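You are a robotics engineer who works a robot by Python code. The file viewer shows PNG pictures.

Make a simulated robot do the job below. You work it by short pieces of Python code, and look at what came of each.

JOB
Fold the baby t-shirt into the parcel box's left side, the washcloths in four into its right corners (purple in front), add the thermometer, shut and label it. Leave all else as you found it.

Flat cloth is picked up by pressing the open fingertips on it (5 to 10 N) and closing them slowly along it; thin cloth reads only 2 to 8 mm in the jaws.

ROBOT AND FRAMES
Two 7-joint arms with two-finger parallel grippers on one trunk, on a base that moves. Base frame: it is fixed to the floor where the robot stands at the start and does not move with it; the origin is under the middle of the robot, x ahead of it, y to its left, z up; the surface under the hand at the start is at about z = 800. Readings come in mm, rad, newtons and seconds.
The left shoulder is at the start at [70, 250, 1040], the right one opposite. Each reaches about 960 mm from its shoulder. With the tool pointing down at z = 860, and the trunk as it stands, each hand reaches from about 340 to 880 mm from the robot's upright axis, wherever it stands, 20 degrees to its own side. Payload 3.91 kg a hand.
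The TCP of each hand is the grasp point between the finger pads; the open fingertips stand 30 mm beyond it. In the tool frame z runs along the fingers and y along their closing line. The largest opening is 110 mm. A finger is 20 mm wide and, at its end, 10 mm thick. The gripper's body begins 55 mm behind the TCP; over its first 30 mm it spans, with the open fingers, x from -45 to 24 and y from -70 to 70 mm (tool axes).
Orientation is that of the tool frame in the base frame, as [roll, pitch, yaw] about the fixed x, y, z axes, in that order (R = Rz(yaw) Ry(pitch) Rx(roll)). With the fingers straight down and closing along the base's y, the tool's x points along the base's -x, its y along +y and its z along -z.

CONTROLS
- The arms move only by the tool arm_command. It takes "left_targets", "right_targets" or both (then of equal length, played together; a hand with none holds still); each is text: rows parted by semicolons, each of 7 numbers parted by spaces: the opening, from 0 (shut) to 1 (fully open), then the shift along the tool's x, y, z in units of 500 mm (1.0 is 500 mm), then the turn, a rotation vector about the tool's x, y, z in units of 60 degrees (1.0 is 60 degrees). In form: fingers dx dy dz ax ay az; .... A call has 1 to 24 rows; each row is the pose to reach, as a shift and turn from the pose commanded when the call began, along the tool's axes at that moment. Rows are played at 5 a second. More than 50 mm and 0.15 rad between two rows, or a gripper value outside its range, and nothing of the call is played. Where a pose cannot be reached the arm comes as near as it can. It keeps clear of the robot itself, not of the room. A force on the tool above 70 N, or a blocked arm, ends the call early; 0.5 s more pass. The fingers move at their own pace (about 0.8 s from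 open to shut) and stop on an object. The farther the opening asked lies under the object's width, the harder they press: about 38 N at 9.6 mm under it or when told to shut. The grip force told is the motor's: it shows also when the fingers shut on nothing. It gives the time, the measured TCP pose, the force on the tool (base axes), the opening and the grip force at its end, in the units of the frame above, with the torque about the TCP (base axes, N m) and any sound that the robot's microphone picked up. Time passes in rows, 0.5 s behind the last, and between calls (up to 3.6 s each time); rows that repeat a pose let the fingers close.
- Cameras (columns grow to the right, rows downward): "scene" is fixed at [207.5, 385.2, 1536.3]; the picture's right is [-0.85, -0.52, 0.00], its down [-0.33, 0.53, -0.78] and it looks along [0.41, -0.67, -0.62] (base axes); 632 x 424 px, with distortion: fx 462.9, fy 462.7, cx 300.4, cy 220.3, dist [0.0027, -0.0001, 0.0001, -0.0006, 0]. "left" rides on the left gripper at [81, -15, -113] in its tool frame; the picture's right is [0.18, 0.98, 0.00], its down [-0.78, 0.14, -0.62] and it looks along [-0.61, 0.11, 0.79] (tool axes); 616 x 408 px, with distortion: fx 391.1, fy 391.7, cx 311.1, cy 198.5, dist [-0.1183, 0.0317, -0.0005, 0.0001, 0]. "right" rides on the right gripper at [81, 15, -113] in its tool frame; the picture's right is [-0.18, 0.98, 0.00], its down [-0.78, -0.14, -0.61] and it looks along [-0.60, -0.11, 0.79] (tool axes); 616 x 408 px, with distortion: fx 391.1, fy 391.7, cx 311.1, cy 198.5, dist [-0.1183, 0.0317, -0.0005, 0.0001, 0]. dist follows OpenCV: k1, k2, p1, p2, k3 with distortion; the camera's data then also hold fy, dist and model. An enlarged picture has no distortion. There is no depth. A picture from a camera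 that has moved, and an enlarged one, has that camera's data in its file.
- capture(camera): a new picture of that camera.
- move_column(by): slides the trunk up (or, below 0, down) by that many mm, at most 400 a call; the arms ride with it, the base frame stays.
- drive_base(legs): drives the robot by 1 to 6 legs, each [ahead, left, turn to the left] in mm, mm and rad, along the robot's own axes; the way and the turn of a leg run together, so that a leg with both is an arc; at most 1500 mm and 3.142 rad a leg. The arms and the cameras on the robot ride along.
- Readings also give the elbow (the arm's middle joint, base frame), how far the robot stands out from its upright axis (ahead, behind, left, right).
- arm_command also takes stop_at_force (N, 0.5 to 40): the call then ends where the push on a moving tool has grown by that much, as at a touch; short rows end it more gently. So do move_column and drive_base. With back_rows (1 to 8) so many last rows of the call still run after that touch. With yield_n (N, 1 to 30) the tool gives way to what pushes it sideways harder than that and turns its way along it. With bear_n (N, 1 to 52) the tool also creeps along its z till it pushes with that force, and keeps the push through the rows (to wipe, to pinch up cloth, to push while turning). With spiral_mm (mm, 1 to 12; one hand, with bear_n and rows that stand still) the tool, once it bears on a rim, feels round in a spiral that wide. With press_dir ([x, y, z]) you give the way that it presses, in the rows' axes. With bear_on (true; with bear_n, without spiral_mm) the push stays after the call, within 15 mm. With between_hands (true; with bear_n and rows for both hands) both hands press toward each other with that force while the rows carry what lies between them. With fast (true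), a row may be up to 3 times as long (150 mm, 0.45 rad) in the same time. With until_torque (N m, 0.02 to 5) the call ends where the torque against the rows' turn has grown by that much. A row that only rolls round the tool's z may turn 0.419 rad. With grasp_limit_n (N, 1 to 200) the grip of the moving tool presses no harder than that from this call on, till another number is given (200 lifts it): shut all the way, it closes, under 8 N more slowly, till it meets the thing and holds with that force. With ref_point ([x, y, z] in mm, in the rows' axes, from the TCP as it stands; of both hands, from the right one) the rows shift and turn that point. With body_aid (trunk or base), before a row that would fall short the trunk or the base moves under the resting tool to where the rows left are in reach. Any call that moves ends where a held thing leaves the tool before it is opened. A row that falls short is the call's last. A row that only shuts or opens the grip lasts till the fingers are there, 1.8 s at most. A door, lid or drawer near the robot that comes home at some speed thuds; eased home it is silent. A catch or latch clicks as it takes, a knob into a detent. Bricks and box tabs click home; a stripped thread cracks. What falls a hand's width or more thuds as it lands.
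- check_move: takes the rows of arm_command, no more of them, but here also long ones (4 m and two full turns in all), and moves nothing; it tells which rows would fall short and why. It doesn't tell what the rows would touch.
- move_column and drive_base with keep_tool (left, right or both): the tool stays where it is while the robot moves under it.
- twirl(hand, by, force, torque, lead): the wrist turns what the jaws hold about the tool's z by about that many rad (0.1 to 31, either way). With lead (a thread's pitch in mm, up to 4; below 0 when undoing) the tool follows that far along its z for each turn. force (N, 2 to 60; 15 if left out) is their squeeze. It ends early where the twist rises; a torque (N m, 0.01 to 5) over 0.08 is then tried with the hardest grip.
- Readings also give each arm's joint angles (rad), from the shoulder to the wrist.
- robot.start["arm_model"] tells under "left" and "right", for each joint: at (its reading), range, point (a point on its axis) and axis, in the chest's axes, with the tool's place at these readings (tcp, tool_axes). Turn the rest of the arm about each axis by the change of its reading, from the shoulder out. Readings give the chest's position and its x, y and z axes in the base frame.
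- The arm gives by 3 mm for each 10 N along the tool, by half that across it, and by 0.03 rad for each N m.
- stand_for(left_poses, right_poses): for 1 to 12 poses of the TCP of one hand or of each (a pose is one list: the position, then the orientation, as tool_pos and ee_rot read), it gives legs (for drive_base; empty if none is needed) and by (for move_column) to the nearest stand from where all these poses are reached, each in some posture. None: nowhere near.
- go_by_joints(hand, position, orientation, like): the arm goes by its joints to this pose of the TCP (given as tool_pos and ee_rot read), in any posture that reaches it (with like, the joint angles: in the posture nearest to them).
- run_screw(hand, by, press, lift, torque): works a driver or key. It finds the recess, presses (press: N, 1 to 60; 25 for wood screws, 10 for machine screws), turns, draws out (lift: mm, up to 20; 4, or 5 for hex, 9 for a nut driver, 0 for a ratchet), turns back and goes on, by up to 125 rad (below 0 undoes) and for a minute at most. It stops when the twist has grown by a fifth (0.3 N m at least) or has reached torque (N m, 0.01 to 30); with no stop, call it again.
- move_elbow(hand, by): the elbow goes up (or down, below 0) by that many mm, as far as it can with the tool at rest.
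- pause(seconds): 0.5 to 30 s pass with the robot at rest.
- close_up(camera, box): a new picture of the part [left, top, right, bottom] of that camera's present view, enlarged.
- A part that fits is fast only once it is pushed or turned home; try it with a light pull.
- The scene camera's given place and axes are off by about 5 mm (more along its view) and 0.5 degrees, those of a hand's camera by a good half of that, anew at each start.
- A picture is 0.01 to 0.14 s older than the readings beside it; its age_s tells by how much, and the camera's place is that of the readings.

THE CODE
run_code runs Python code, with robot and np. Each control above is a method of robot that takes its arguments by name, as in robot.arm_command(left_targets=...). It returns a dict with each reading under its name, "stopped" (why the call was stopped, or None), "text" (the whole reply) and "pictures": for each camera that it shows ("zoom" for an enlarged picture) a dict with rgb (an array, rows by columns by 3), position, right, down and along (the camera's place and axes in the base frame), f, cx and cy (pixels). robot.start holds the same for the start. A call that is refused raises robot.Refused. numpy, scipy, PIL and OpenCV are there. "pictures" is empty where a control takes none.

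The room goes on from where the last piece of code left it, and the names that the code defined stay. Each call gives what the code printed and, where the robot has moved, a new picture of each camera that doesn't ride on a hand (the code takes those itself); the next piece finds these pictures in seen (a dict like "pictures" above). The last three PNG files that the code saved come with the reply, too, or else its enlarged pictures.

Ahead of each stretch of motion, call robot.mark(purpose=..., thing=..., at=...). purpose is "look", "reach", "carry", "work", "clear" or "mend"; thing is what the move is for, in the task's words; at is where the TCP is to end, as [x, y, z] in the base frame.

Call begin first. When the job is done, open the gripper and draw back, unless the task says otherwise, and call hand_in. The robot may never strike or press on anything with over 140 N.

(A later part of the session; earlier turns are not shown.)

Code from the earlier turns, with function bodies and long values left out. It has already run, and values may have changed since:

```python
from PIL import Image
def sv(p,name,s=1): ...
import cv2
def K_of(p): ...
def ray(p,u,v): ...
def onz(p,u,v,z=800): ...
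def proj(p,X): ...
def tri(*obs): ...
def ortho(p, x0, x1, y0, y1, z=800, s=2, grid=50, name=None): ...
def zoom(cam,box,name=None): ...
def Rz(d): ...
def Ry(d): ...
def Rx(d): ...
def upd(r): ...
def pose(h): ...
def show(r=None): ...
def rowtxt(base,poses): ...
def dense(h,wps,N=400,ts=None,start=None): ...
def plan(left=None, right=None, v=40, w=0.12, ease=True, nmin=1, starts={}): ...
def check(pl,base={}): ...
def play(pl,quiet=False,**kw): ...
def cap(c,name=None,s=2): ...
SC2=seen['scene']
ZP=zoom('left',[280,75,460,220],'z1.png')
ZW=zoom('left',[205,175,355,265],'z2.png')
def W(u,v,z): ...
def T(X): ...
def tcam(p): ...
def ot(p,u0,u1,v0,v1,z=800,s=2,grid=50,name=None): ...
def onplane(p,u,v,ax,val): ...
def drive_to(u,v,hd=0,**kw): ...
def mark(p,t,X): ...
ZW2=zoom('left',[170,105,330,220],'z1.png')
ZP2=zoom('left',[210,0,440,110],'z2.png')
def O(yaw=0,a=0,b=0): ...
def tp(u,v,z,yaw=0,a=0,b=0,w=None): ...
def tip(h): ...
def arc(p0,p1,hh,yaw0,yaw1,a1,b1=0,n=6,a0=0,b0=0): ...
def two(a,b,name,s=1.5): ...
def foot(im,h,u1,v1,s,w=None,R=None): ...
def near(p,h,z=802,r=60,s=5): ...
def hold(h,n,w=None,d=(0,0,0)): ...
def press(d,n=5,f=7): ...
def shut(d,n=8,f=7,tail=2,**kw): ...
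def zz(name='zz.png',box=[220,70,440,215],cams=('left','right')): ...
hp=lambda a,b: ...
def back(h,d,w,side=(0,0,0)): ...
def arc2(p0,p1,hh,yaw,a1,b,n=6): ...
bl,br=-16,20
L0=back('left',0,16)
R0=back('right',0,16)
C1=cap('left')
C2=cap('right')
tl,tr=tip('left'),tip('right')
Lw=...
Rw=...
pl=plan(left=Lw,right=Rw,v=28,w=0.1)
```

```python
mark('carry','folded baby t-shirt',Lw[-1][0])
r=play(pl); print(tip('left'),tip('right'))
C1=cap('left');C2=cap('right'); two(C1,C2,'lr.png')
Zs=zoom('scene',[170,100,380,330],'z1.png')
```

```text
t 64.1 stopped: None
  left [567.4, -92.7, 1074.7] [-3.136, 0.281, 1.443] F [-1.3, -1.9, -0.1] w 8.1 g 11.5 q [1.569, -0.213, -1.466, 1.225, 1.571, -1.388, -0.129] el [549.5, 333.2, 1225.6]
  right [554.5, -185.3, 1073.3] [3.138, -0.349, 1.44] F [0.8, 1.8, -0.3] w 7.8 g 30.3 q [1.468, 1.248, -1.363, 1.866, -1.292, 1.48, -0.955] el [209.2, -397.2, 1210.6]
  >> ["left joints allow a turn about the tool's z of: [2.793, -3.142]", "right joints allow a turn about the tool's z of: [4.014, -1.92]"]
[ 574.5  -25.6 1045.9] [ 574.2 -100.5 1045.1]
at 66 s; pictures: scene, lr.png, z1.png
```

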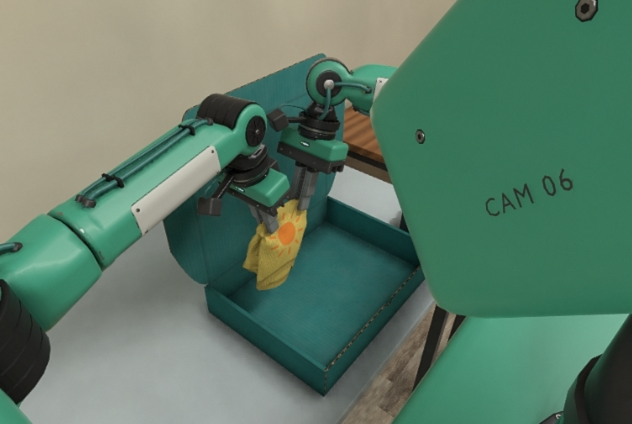

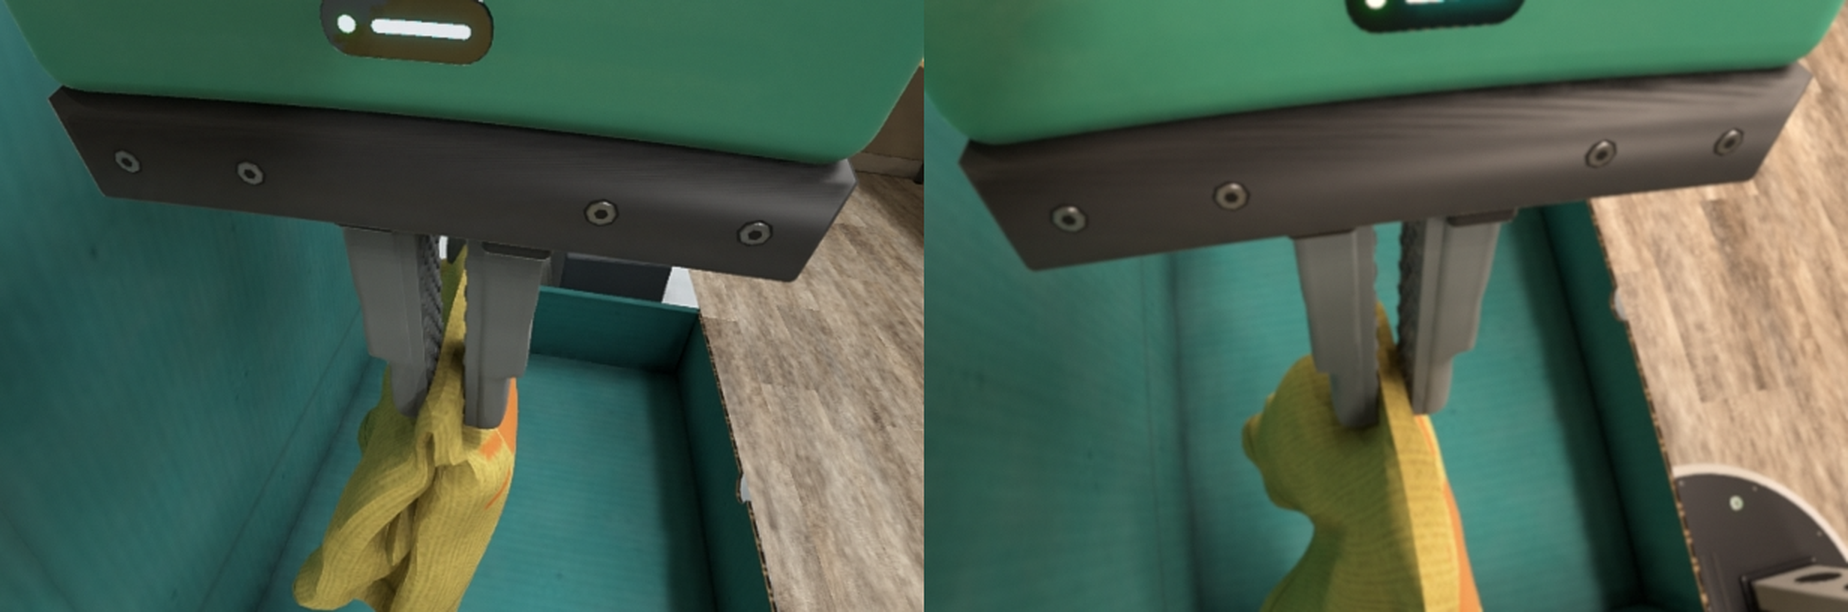

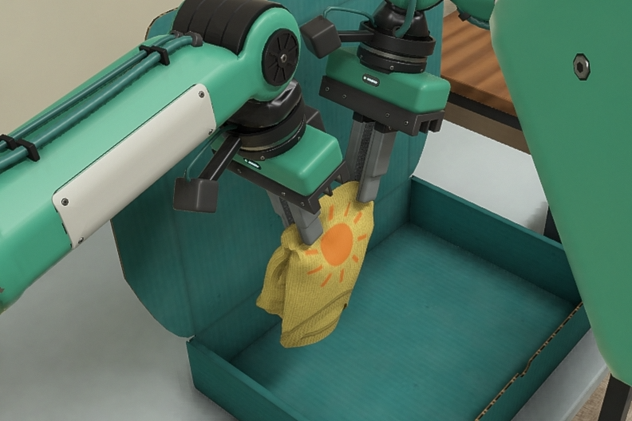

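```python
Zs=zoom('scene',[215,195,335,305],'z1.png')
Zl=zoom('left',[280,0,460,180],'z2.png')
SC3=cap('scene')
a=SC2['rgb'].astype(float); b=SC3['rgb'].astype(float)
def shiftat(a,b,x,y,r=9):
    A=cv2.cvtColor(a.astype(np.uint8),cv2.COLOR_RGB2GRAY);B=cv2.cvtColor(b.astype(np.uint8),cv2.COLOR_RGB2GRAY)
    p1,st,er=cv2.calcOpticalFlowPyrLK(A,B,np.array([[[x,y]]],np.float32),None,winSize=(2*r+1,2*r+1),maxLevel=1)
    return (p1[0,0]-[x,y]).round(2)
for nm,(x,y) in dict(FLb=(325,396),BLb=(209,312),FLt=(327,371),hingeL=(207,286)).items(): print(nm,shiftat(a,b,x,y))
print(onplane(Zs,*[0,0],0,575))
```

```text
FLb [0.3 1.1]
BLb [-0.9 -0.9]
FLt [-1.2 -0.5]
hingeL [-1.2 -0.8]
[ 575.   114.4 1185.1]
at 66 s; pictures: z1.png, z2.png
```

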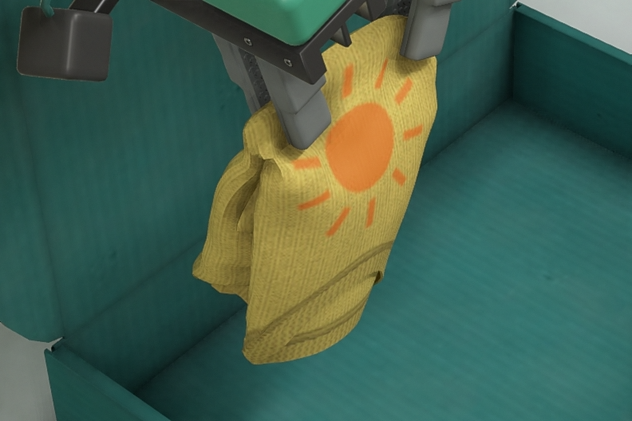

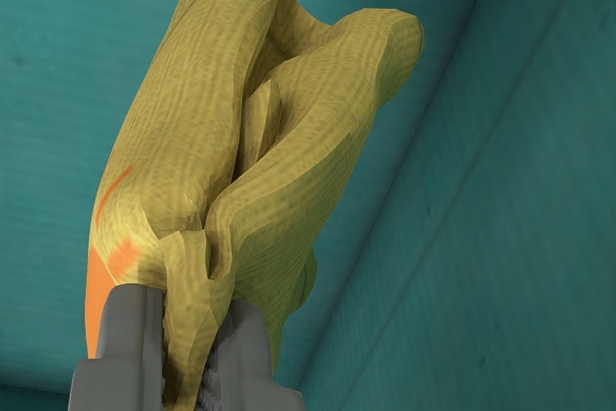

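```python
print(onplane(Zs,250,362,0,570),onplane(Zs,195,275,1,5),onplane(Zs,378,280,0,570))
def both(u,z,a=0,w=0,vl=-23,vr=-98): return tp(u,vl,z,-90,a,bl,w),tp(u,vr,z,-90,a,br,w)
ws=[both(520,1025),both(450,978),both(445,950),both(478,920),both(515,888)]
pl=plan(left=[w[0] for w in ws],right=[w[1] for w in ws],v=22,w=0.1); check(pl)
```

```text
[570.   16.8 927.6] [615.1   5.  947.1] [570.  -75.5 910.2]
14 rows; check: every row is in reach
at 66 s; pictures: scene
```

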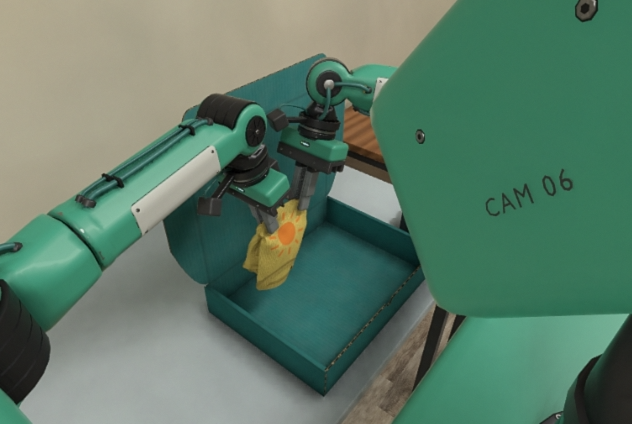

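```python
ws=[both(520,1022),both(455,975),both(444,942),both(474,916),both(512,886)]
pl=plan(left=[w[0] for w in ws],right=[w[1] for w in ws],v=22,w=0.1)
mark('carry','folded baby t-shirt',both(598,822)[0][0])
r=play(pl); print(tip('left'),tip('right'))
C1=cap('left');C2=cap('right'); two(C1,C2,'lr.png')
Zs=zoom('scene',[230,230,380,390],'z1.png')
```

```text
t 69.4 stopped: None
  left [508.7, -81.5, 914.0] [3.14, 0.28, 1.435] F [-0.4, -1.9, 0.0] w 8.1 g 12.2 q [1.377, -0.194, -1.681, 1.368, 1.391, -1.182, 0.01] el [546.1, 340.9, 1143.3]
  right [493.8, -174.3, 914.9] [-3.134, -0.349, 1.436] F [-0.7, 3.1, 0.1] w 7.8 g 30.0 q [1.243, 1.342, -1.541, 2.0, -1.466, 1.138, -0.993] el [166.7, -403.8, 1187.0]
  >> ["left joints allow a turn about the tool's z of: [2.967, -3.142]", "right joints allow a turn about the tool's z of: [4.014, -1.92]"]
[515.  -22.2 885.2] [512.2 -97.6 886.7]
at 69 s; pictures: scene, lr.png, z1.png
```

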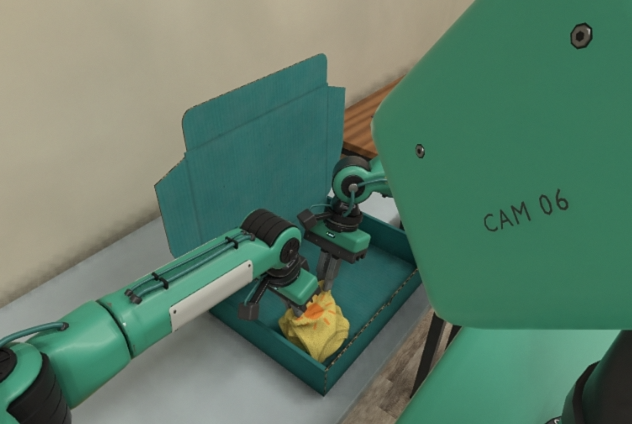

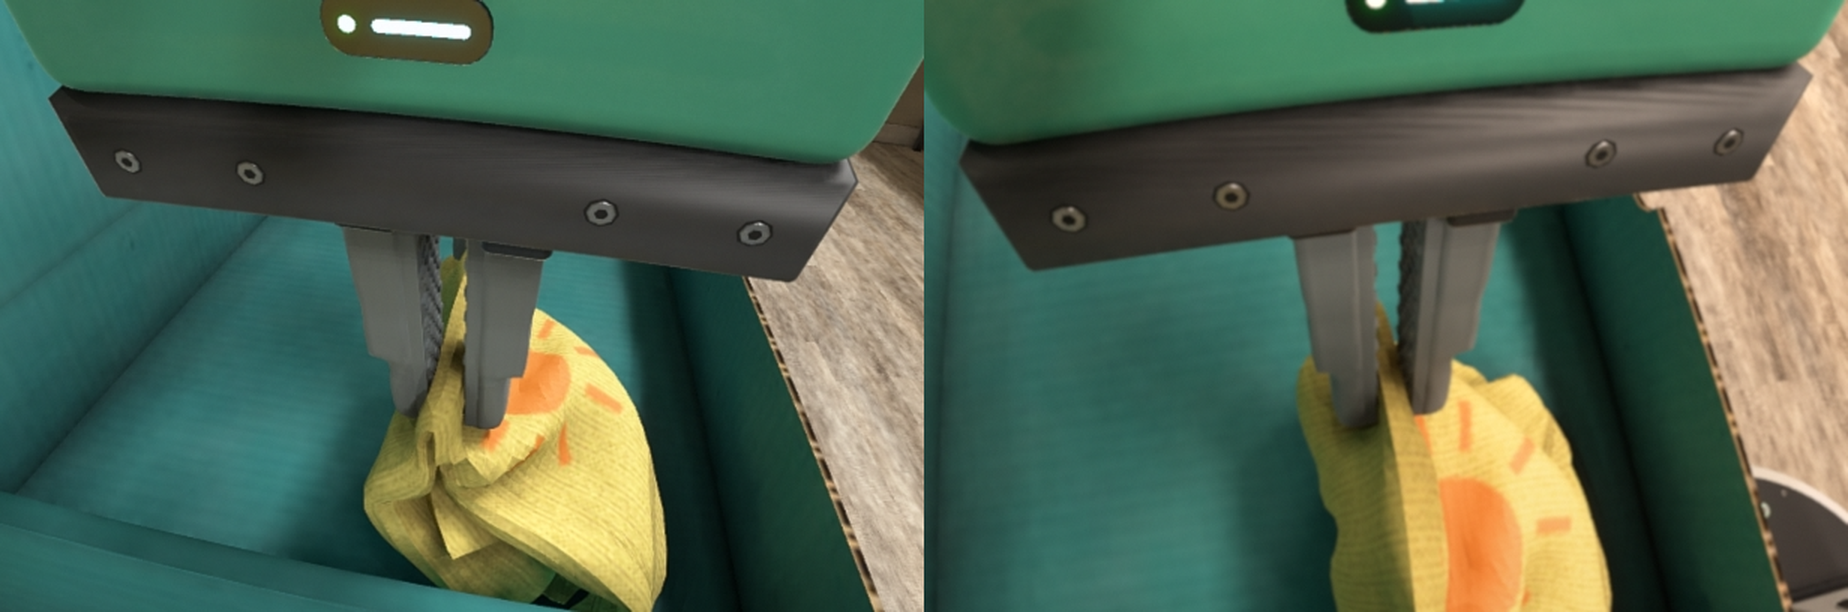

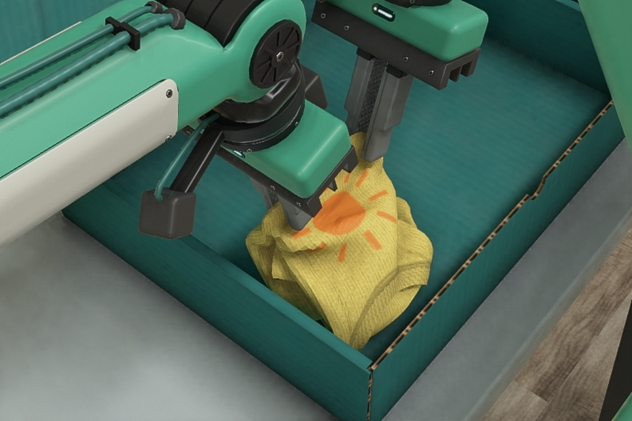

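```python
ws=[both(555,870),both(588,848),both(604,828)]
pl=plan(left=[w[0] for w in ws],right=[w[1] for w in ws],v=18,w=0.1); check(pl)
r=play(pl); print(tip('left'),tip('right'))
C1=cap('left');C2=cap('right'); two(C1,C2,'lr.png')
Zs=zoom('scene',[215,215,365,375],'z1.png')
```

```text
8 rows; check: every row is in reach
t 71.5 stopped: None
  left [594.7, -94.0, 857.7] [-3.14, 0.277, 1.443] F [-0.3, -1.1, 0.4] w 8.1 g 11.6 q [1.288, -0.257, -1.681, 1.005, 1.436, -1.126, -0.293] el [529.2, 317.8, 1112.2]
  right [584.9, -186.3, 856.9] [3.137, -0.347, 1.439] F [-0.1, 1.6, 0.7] w 7.9 g 30.1 q [1.183, 1.121, -1.531, 1.669, -1.454, 1.103, -1.121] el [240.5, -379.0, 1149.0]
  >> ["left joints allow a turn about the tool's z of: [2.618, -3.316]", "right joints allow a turn about the tool's z of: [4.189, -1.745]"]
[601.9 -23.1 828.8] [604.5 -97.5 828.7]
at 71 s; pictures: scene, lr.png, z1.png
```

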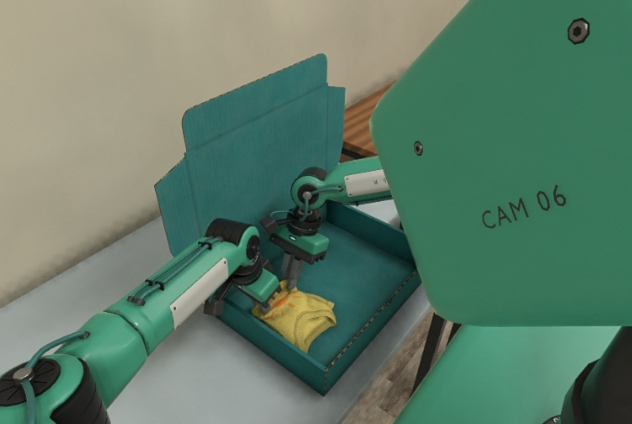

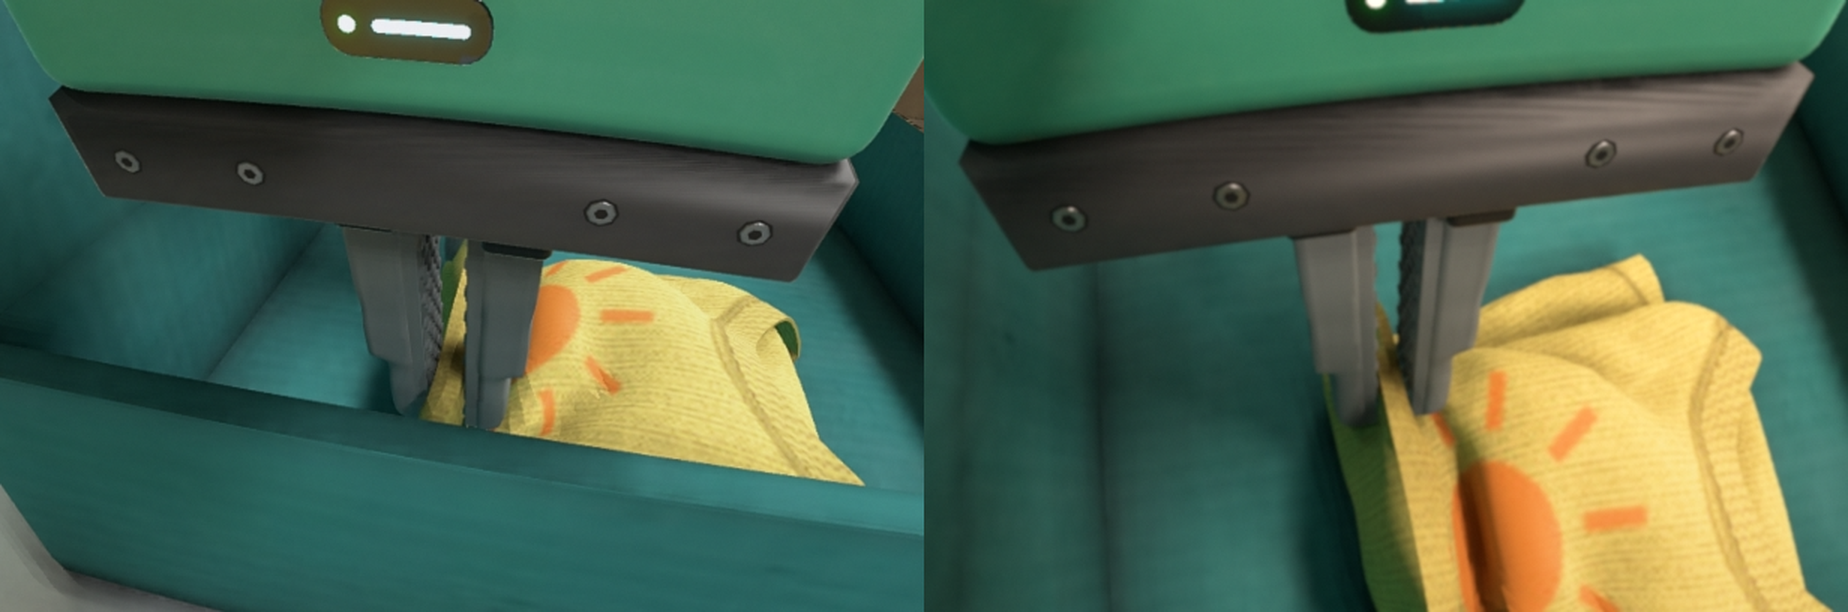

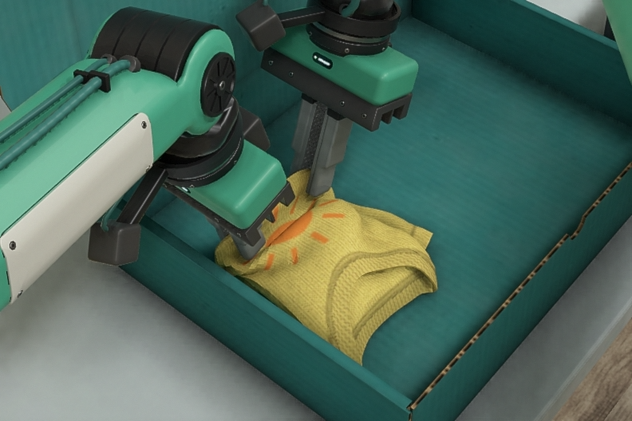

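```python
Image.fromarray(np.hstack([ot(Zs,390,700,-200,80,812,2.2,20),ot(C2,390,700,-200,80,812,2.2,20)])).save('o.png')
X,e=tri((Zs,432,234),(C2,616-(1642-924)/1.5,408-256/1.5)); print('hem corner',T(X),e)
X,e=tri((Zs,437,289),(C2,616-(1760-924)/1.5,408-355/1.5)); print('neck R',T(X),e)
print('neck L',onplane(Zs,361,364,2,808))
```

```text
hem corner [ 501.9 -133.2  808.5] [3.0, 3.0]
neck R [467.9 -92.1 807. ] [2.4, 2.4]
neck L [471.1  -1.1 808. ]
at 71 s; pictures: o.png
```

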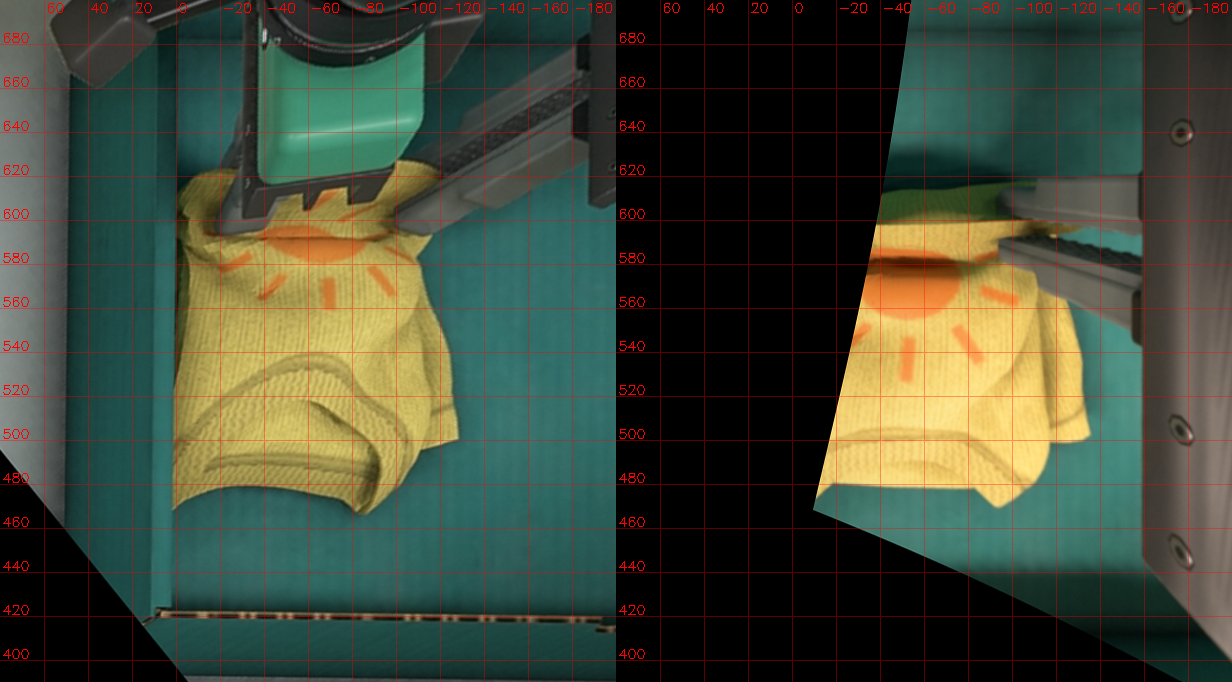

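```python
ws=[both(607,829,0,20),both(610,836,0,34),both(608,872,0,38)]
Lw=[w[0] for w in ws]+[tp(560,60,960,-90,0,-10,32),tp(470,380,1000,-95,0,0,30),tp(445,530,1000,-98,0,0,30)]
Rw=[w[1] for w in ws]+[tp(560,-50,960,-90,0,14,32),tp(480,190,1000,-95,0,4,30),tp(470,310,1000,-98,0,0,30)]
p1=plan(left=Lw[:2],right=Rw[:2],v=5,ease=False,nmin=3)
p2=plan(left=Lw[2:],right=Rw[2:],v=42,starts={'left':Lw[1],'right':Rw[1]})
pl={h:p1[h]+p2[h] for h in p1}; check(pl)
mark('clear','folded baby t-shirt',Lw[-1][0])
r=play(pl); print(tip('left'),tip('right'))
Zs=zoom('scene',[200,200,400,400],'z1.png')
C1=cap('left');C2=cap('right'); two(C1,C2,'lr.png')
```

```text
20 rows; check: every row is in reach
t 76.1 stopped: None
  left [514.7, 469.5, 1030.2] [-3.14, 0.002, 1.297] F [-0.3, -0.4, 0.4] w 30.0 g 0.0 q [1.62, 1.18, -1.632, 2.365, 1.571, -1.546, -0.527] el [400.8, 822.5, 1232.1]
  right [506.0, 245.4, 1028.0] [-3.14, -0.004, 1.304] F [0.2, 0.1, -0.5] w 30.1 g 0.1 q [1.555, 0.213, -1.562, 1.96, -1.587, 1.578, 0.307] el [499.2, -127.8, 1218.6]
  >> ["left joints allow a turn about the tool's z of: [2.443, -3.491]", "right joints allow a turn about the tool's z of: [2.618, -3.316]"]
[ 448.4  533.1 1000.2] [469.3 310.  998. ]
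at 76 s; pictures: scene, z1.png, lr.png
```

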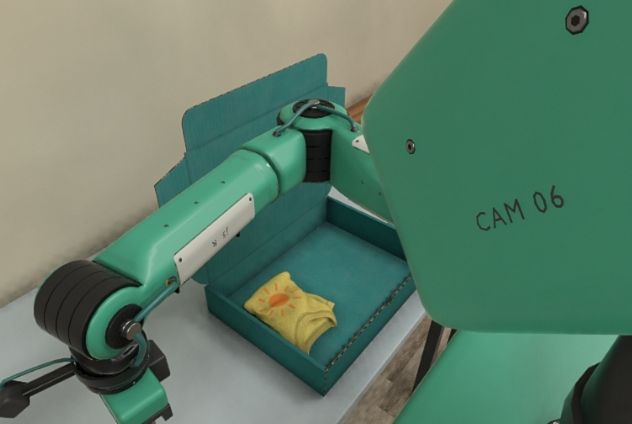

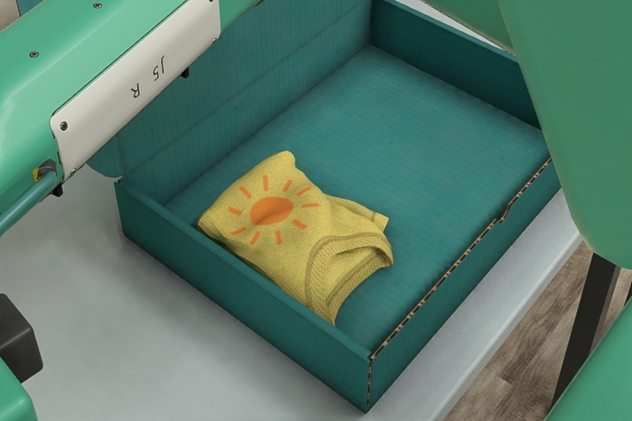

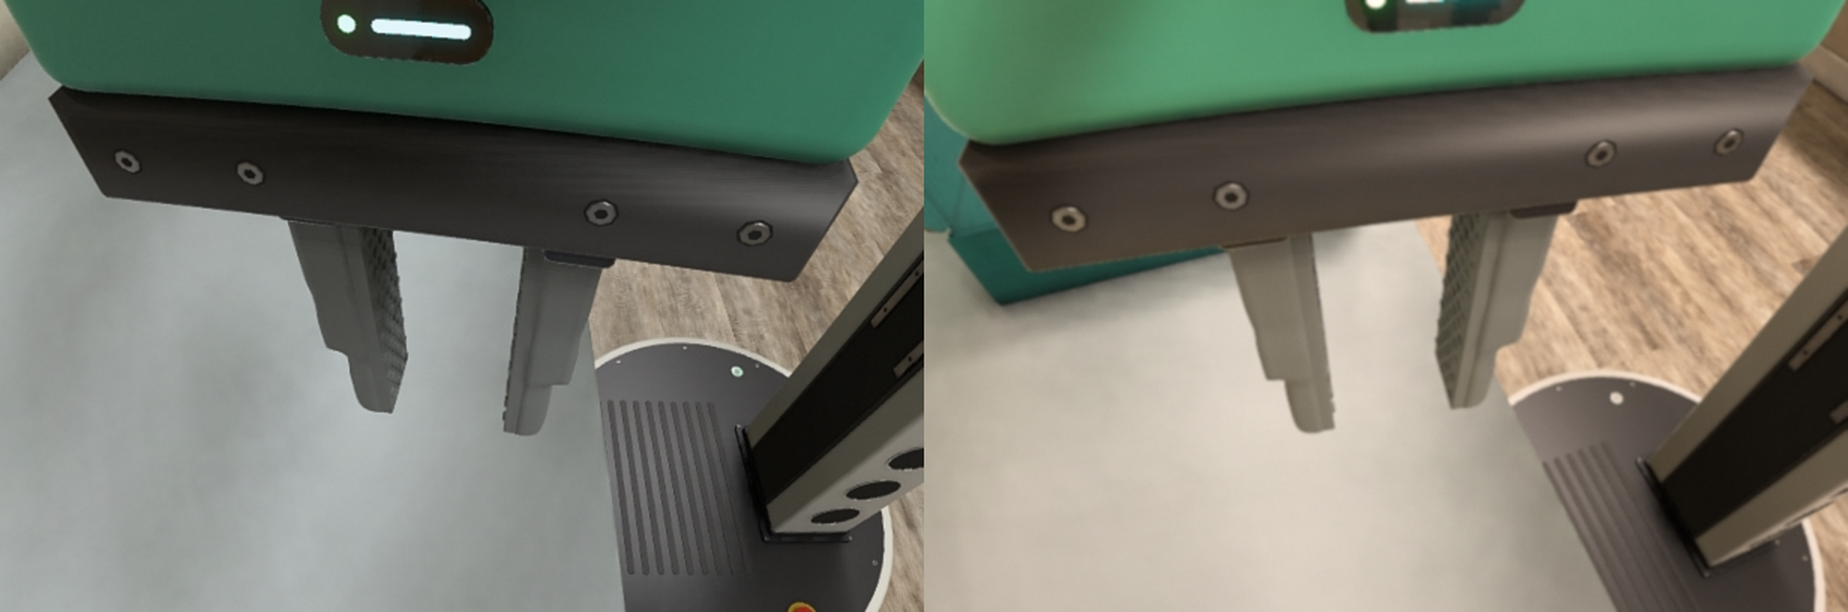

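```python
SC4=seen['scene']
mark('reach','purple washcloth',W(455,865,1030))
r=drive_to(55,600)
print(tip('left'),tip('right'))
C1=cap('left');C2=cap('right'); two(C1,C2,'lr.png')
D1=C1
Zl=zoom('left',[150,20,470,230],'z1.png')
ot(C1,380,920,560,960,808,2,20,'o.png')
```

```text
t 78.4 stopped: None
  left [568.1, 798.8, 1030.8] [3.141, -0.002, 1.296] F [0.3, 0.2, 0.5] w 30.0 g 0.1 q [1.621, 1.176, -1.632, 2.365, 1.573, -1.546, -0.524] el [453.5, 1151.6, 1232.8]
  right [558.6, 574.2, 1029.4] [-3.14, -0.005, 1.304] F [0.6, -0.7, -0.4] w 30.1 g 0.0 q [1.555, 0.216, -1.562, 1.963, -1.587, 1.576, 0.307] el [549.5, 204.6, 1218.2]
base (table axes) [ 54.4 592.    0. ] -0.23222601377919716
[ 458.1  866.7 1000.8] [478.2 642.9 999.4]
at 78 s; pictures: scene, lr.png, z1.png, o.png
```

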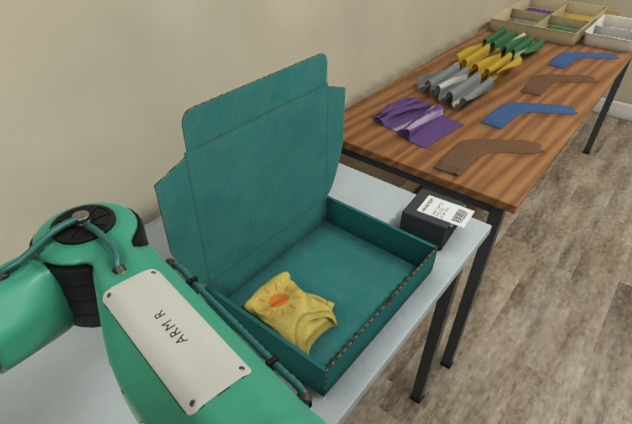

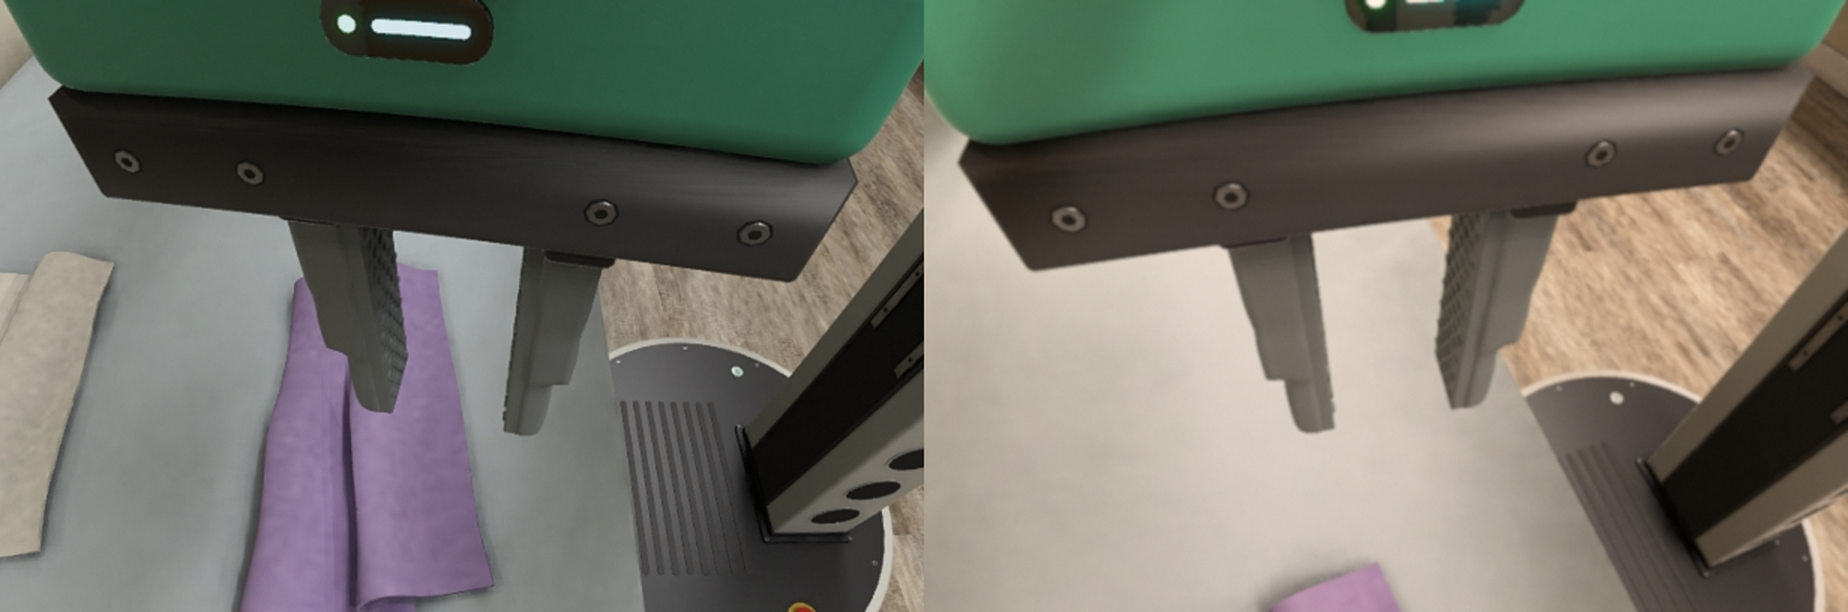

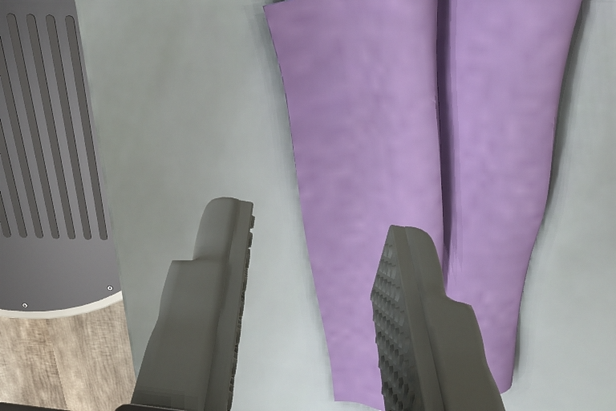

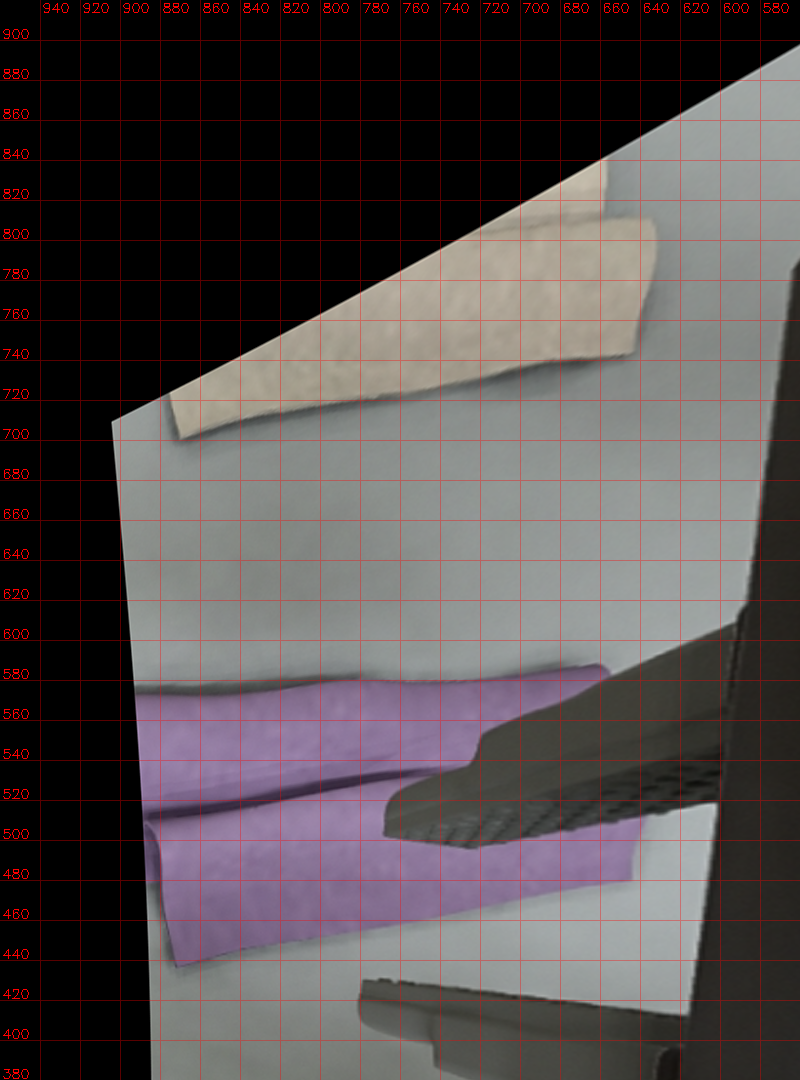

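```python
def ur(x,y,right=False):
    x=x-924 if right else x
    return 615-((x+.5)/1.5-.5),407-((y+.5)/1.5-.5)
X,e=tri((C1,*ur(493,586)),(ZP2,578,71)); PL=T(X);print('purple L',PL,e)
X,e=tri((C1,*ur(437,271)),(ZP,168,48),(C2,*ur(1378,563,True))); PR=T(X);print('purple R',PR,e)
X,e=tri((C1,*ur(39,552)),(ZW2,539,166),(ZW,560,258)); WL=T(X);print('cream L',WL,e)
X,e=tri((C1,*ur(112,262)),(ZW,99,96)); WR=T(X);print('cream R',WR,e)
print(np.linalg.norm(PL-PR),np.linalg.norm(WL-WR))
X,e=tri((ZP,458,320),(ZP2,510,230)); print('purple fold L',T(X),e)
X,e=tri((ZP,402,381),(ZP2,453,333)); print('purple far L',T(X),e)
Zl=zoom('left',[500,20,616,250],'z1.png')
Zl=zoom('left',[260,0,470,90],'z2.png')
```

```text
purple L [436.7 872.9 809.1] [0.1, 0.1]
purple R [479.2 639.9 804.3] [1.9, 1.4, 2.6]
cream L [703.9 870.6 806.4] [1.8, 1.5, 0.6]
cream R [749.9 639.2 803.9] [0.5, 0.5]
236.96562154468006 235.86788403397145
purple fold L [509.1 891.8 817.9] [0.1, 0.1]
purple far L [567.  901.4 823.1] [1.5, 1.5]
at 78 s; pictures: z1.png, z2.png
```

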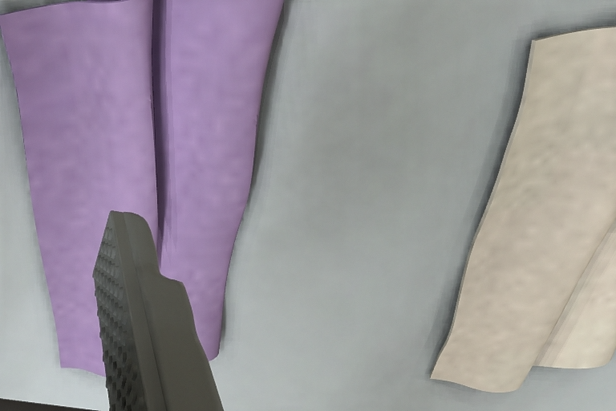

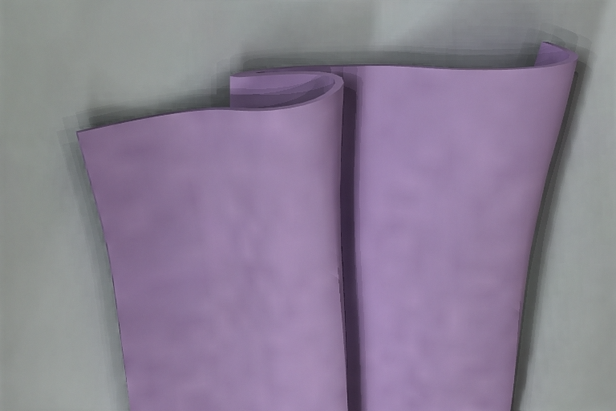

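```python
e=(PL-PR)[:2]; e/=np.linalg.norm(e); nn=np.array([e[1],-e[0]]); yw=-90+np.degrees(np.arctan2(nn[1],nn[0])); print(e,nn,yw)
Lp=PL[:2]-e*12+nn*22; Rp=PR[:2]+e*15+nn*22
pl=plan(left=[tp(*Lp,826,yw,0,0,30)],right=[tp(*Rp,826,yw,3,0,30)],v=36); check(pl)
mark('reach','purple washcloth (near corners)',pl['left'][-1][0])
r=play(pl); print(tip('left'),tip('right'))
C1=cap('left');C2=cap('right'); two(C1,C2,'lr.png')
Image.fromarray(np.hstack([near(C1,'left',808),near(C2,'right',806)])).save('n.png')
```

```text
[-0.2  1. ] [1.  0.2] -79.67127966087502
7 rows; check: every row is in reach
t 80.8 stopped: None
  left [568.7, 797.7, 858.6] [-3.141, -0.001, 1.615] F [0.0, -0.1, 0.4] w 30.0 g 0.1 q [1.302, 1.098, -1.815, 2.238, 1.157, -1.278, -0.173] el [472.7, 1135.4, 1164.5]
  right [578.9, 588.8, 856.5] [3.091, -0.001, 1.62] F [0.1, -0.4, 0.1] w 30.1 g 0.1 q [1.346, 0.157, -1.806, 1.801, -1.909, 1.361, -0.045] el [544.8, 228.4, 1130.1]
  >> ["left joints allow a turn about the tool's z of: [2.967, -3.316]", "right joints allow a turn about the tool's z of: [3.491, -2.967]"]
[458.8 865.6 828.6] [497.9 660.1 826.5]
at 81 s; pictures: scene, lr.png, n.png
```

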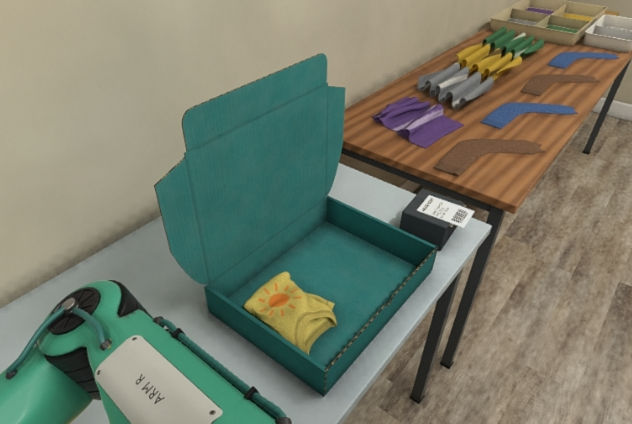

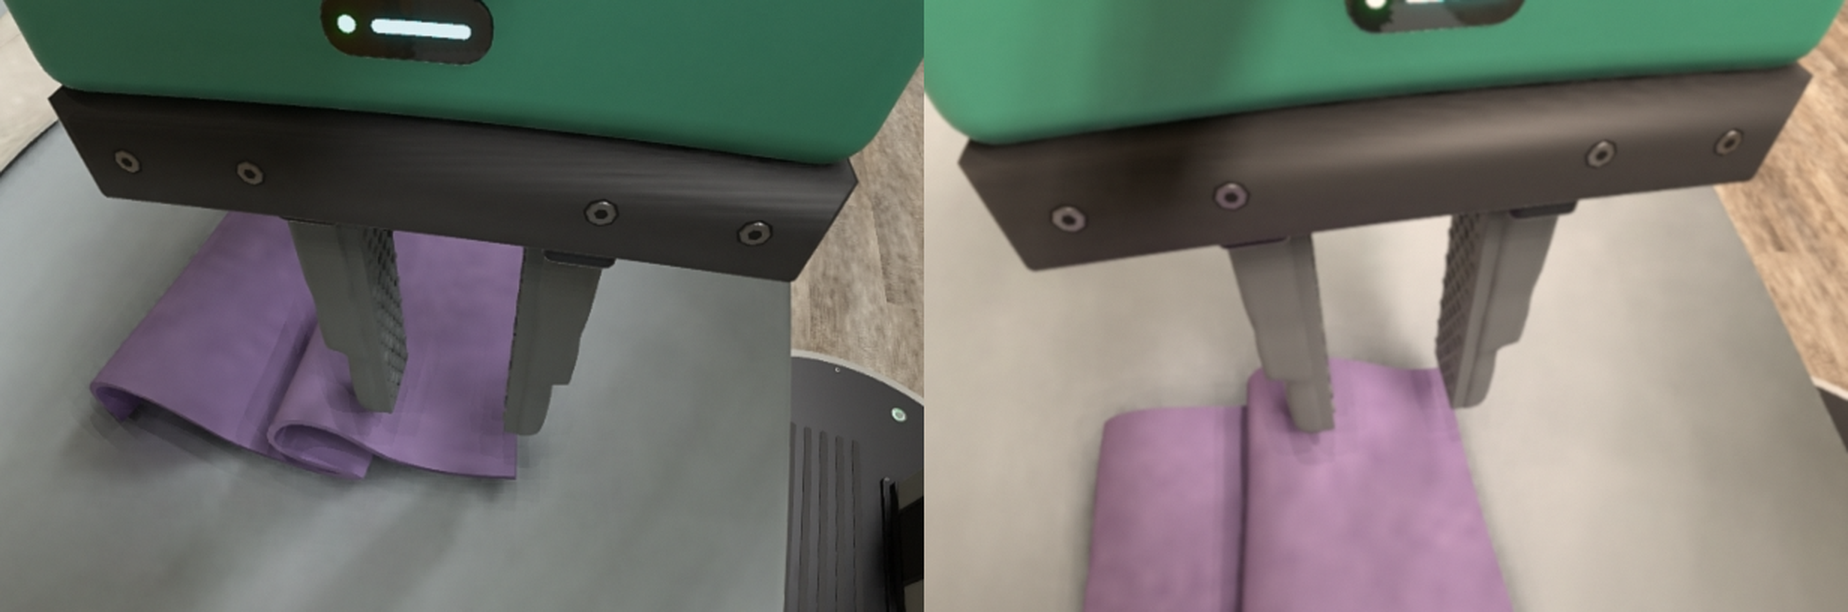

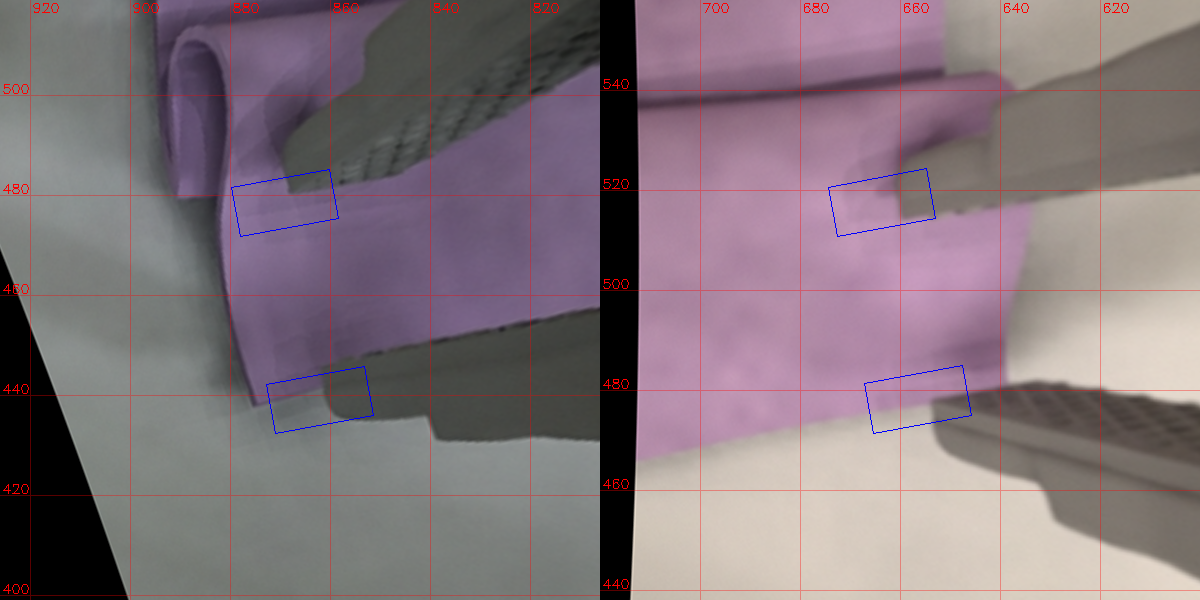

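```python
r=press({'left':[4,0,-21],'right':[3.5,-2,-18]},n=5,f=7)
r=shut({'left':nn*11,'right':nn*11},n=8,f=7,tail=2)
C1=cap('left');C2=cap('right'); two(C1,C2,'lr.png'); zz()
```

```text
t 82.4 stopped: None
  left [573.0, 796.2, 834.4] [3.134, 0.001, 1.615] F [-2.1, 0.2, 7.0] w 29.8 g 0.0 q [1.258, 1.073, -1.827, 2.192, 1.112, -1.239, -0.173] el [474.6, 1131.7, 1153.1]
  right [582.4, 586.3, 833.3] [3.087, -0.003, 1.621] F [-2.0, 0.4, 7.5] w 30.5 g 0.0 q [1.316, 0.157, -1.829, 1.766, -1.943, 1.33, -0.063] el [541.1, 225.7, 1118.6]
  >> ["left joints allow a turn about the tool's z of: [2.967, -3.316]", "right joints allow a turn about the tool's z of: [3.665, -2.967]"]
[array([463.5, 864.7, 804.4]), array([501.8, 658.2, 803.3])]
t 84.6 stopped: None
  left [582.5, 796.7, 833.9] [-3.137, 0.001, 1.615] F [-2.0, 0.1, 8.7] w 0.0 g 27.1 q [1.264, 1.065, -1.817, 2.161, 1.143, -1.239, -0.206] el [479.5, 1127.3, 1154.0]
  right [593.3, 585.2, 835.2] [3.087, 0.002, 1.619] F [-1.7, 1.1, 7.2] w 4.8 g 4.2 q [1.319, 0.152, -1.824, 1.738, -1.929, 1.33, -0.087] el [542.2, 227.7, 1115.5]
  >> ["left joints allow a turn about the tool's z of: [2.967, -3.316]", "right joints allow a turn about the tool's z of: [3.665, -2.967]"]
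[array([472.5, 866.4, 803.9]), array([512.8, 658.4, 805.2])]
at 85 s; pictures: scene, lr.png, zz.png
```

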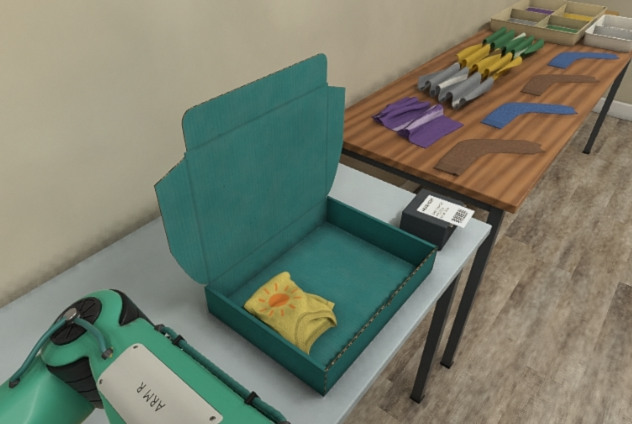

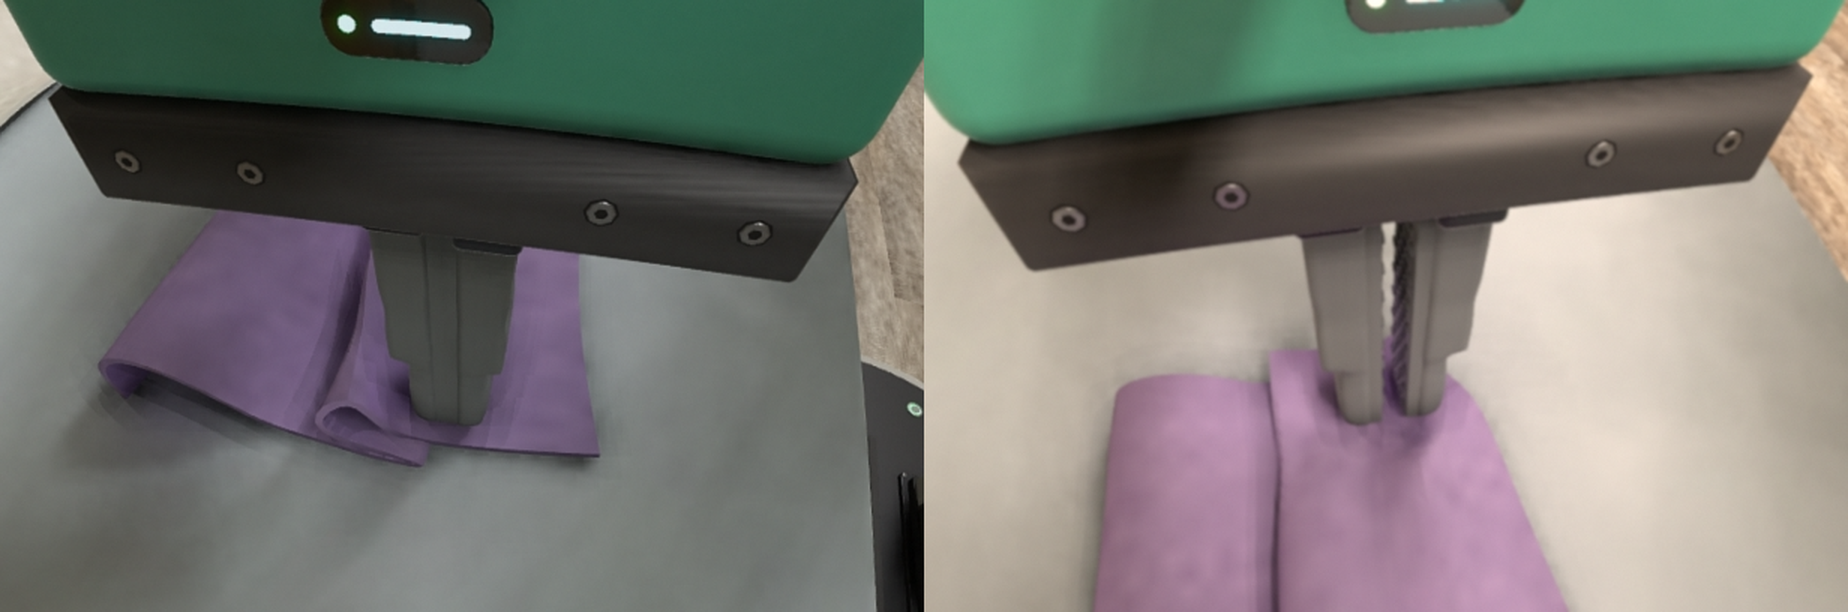

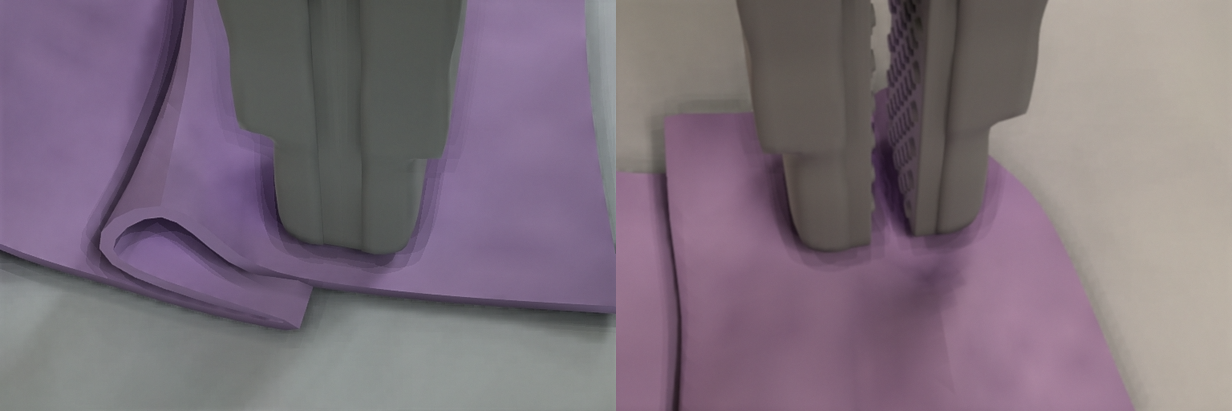

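```python
Zl=zoom('left',[170,60,470,260]); Zr=zoom('right',[170,60,470,260])
Image.fromarray(np.hstack([near(Zl,'left',802,50,6),near(Zr,'right',804,50,6)])).save('n.png')
```

```text
at 85 s; pictures: n.png
```

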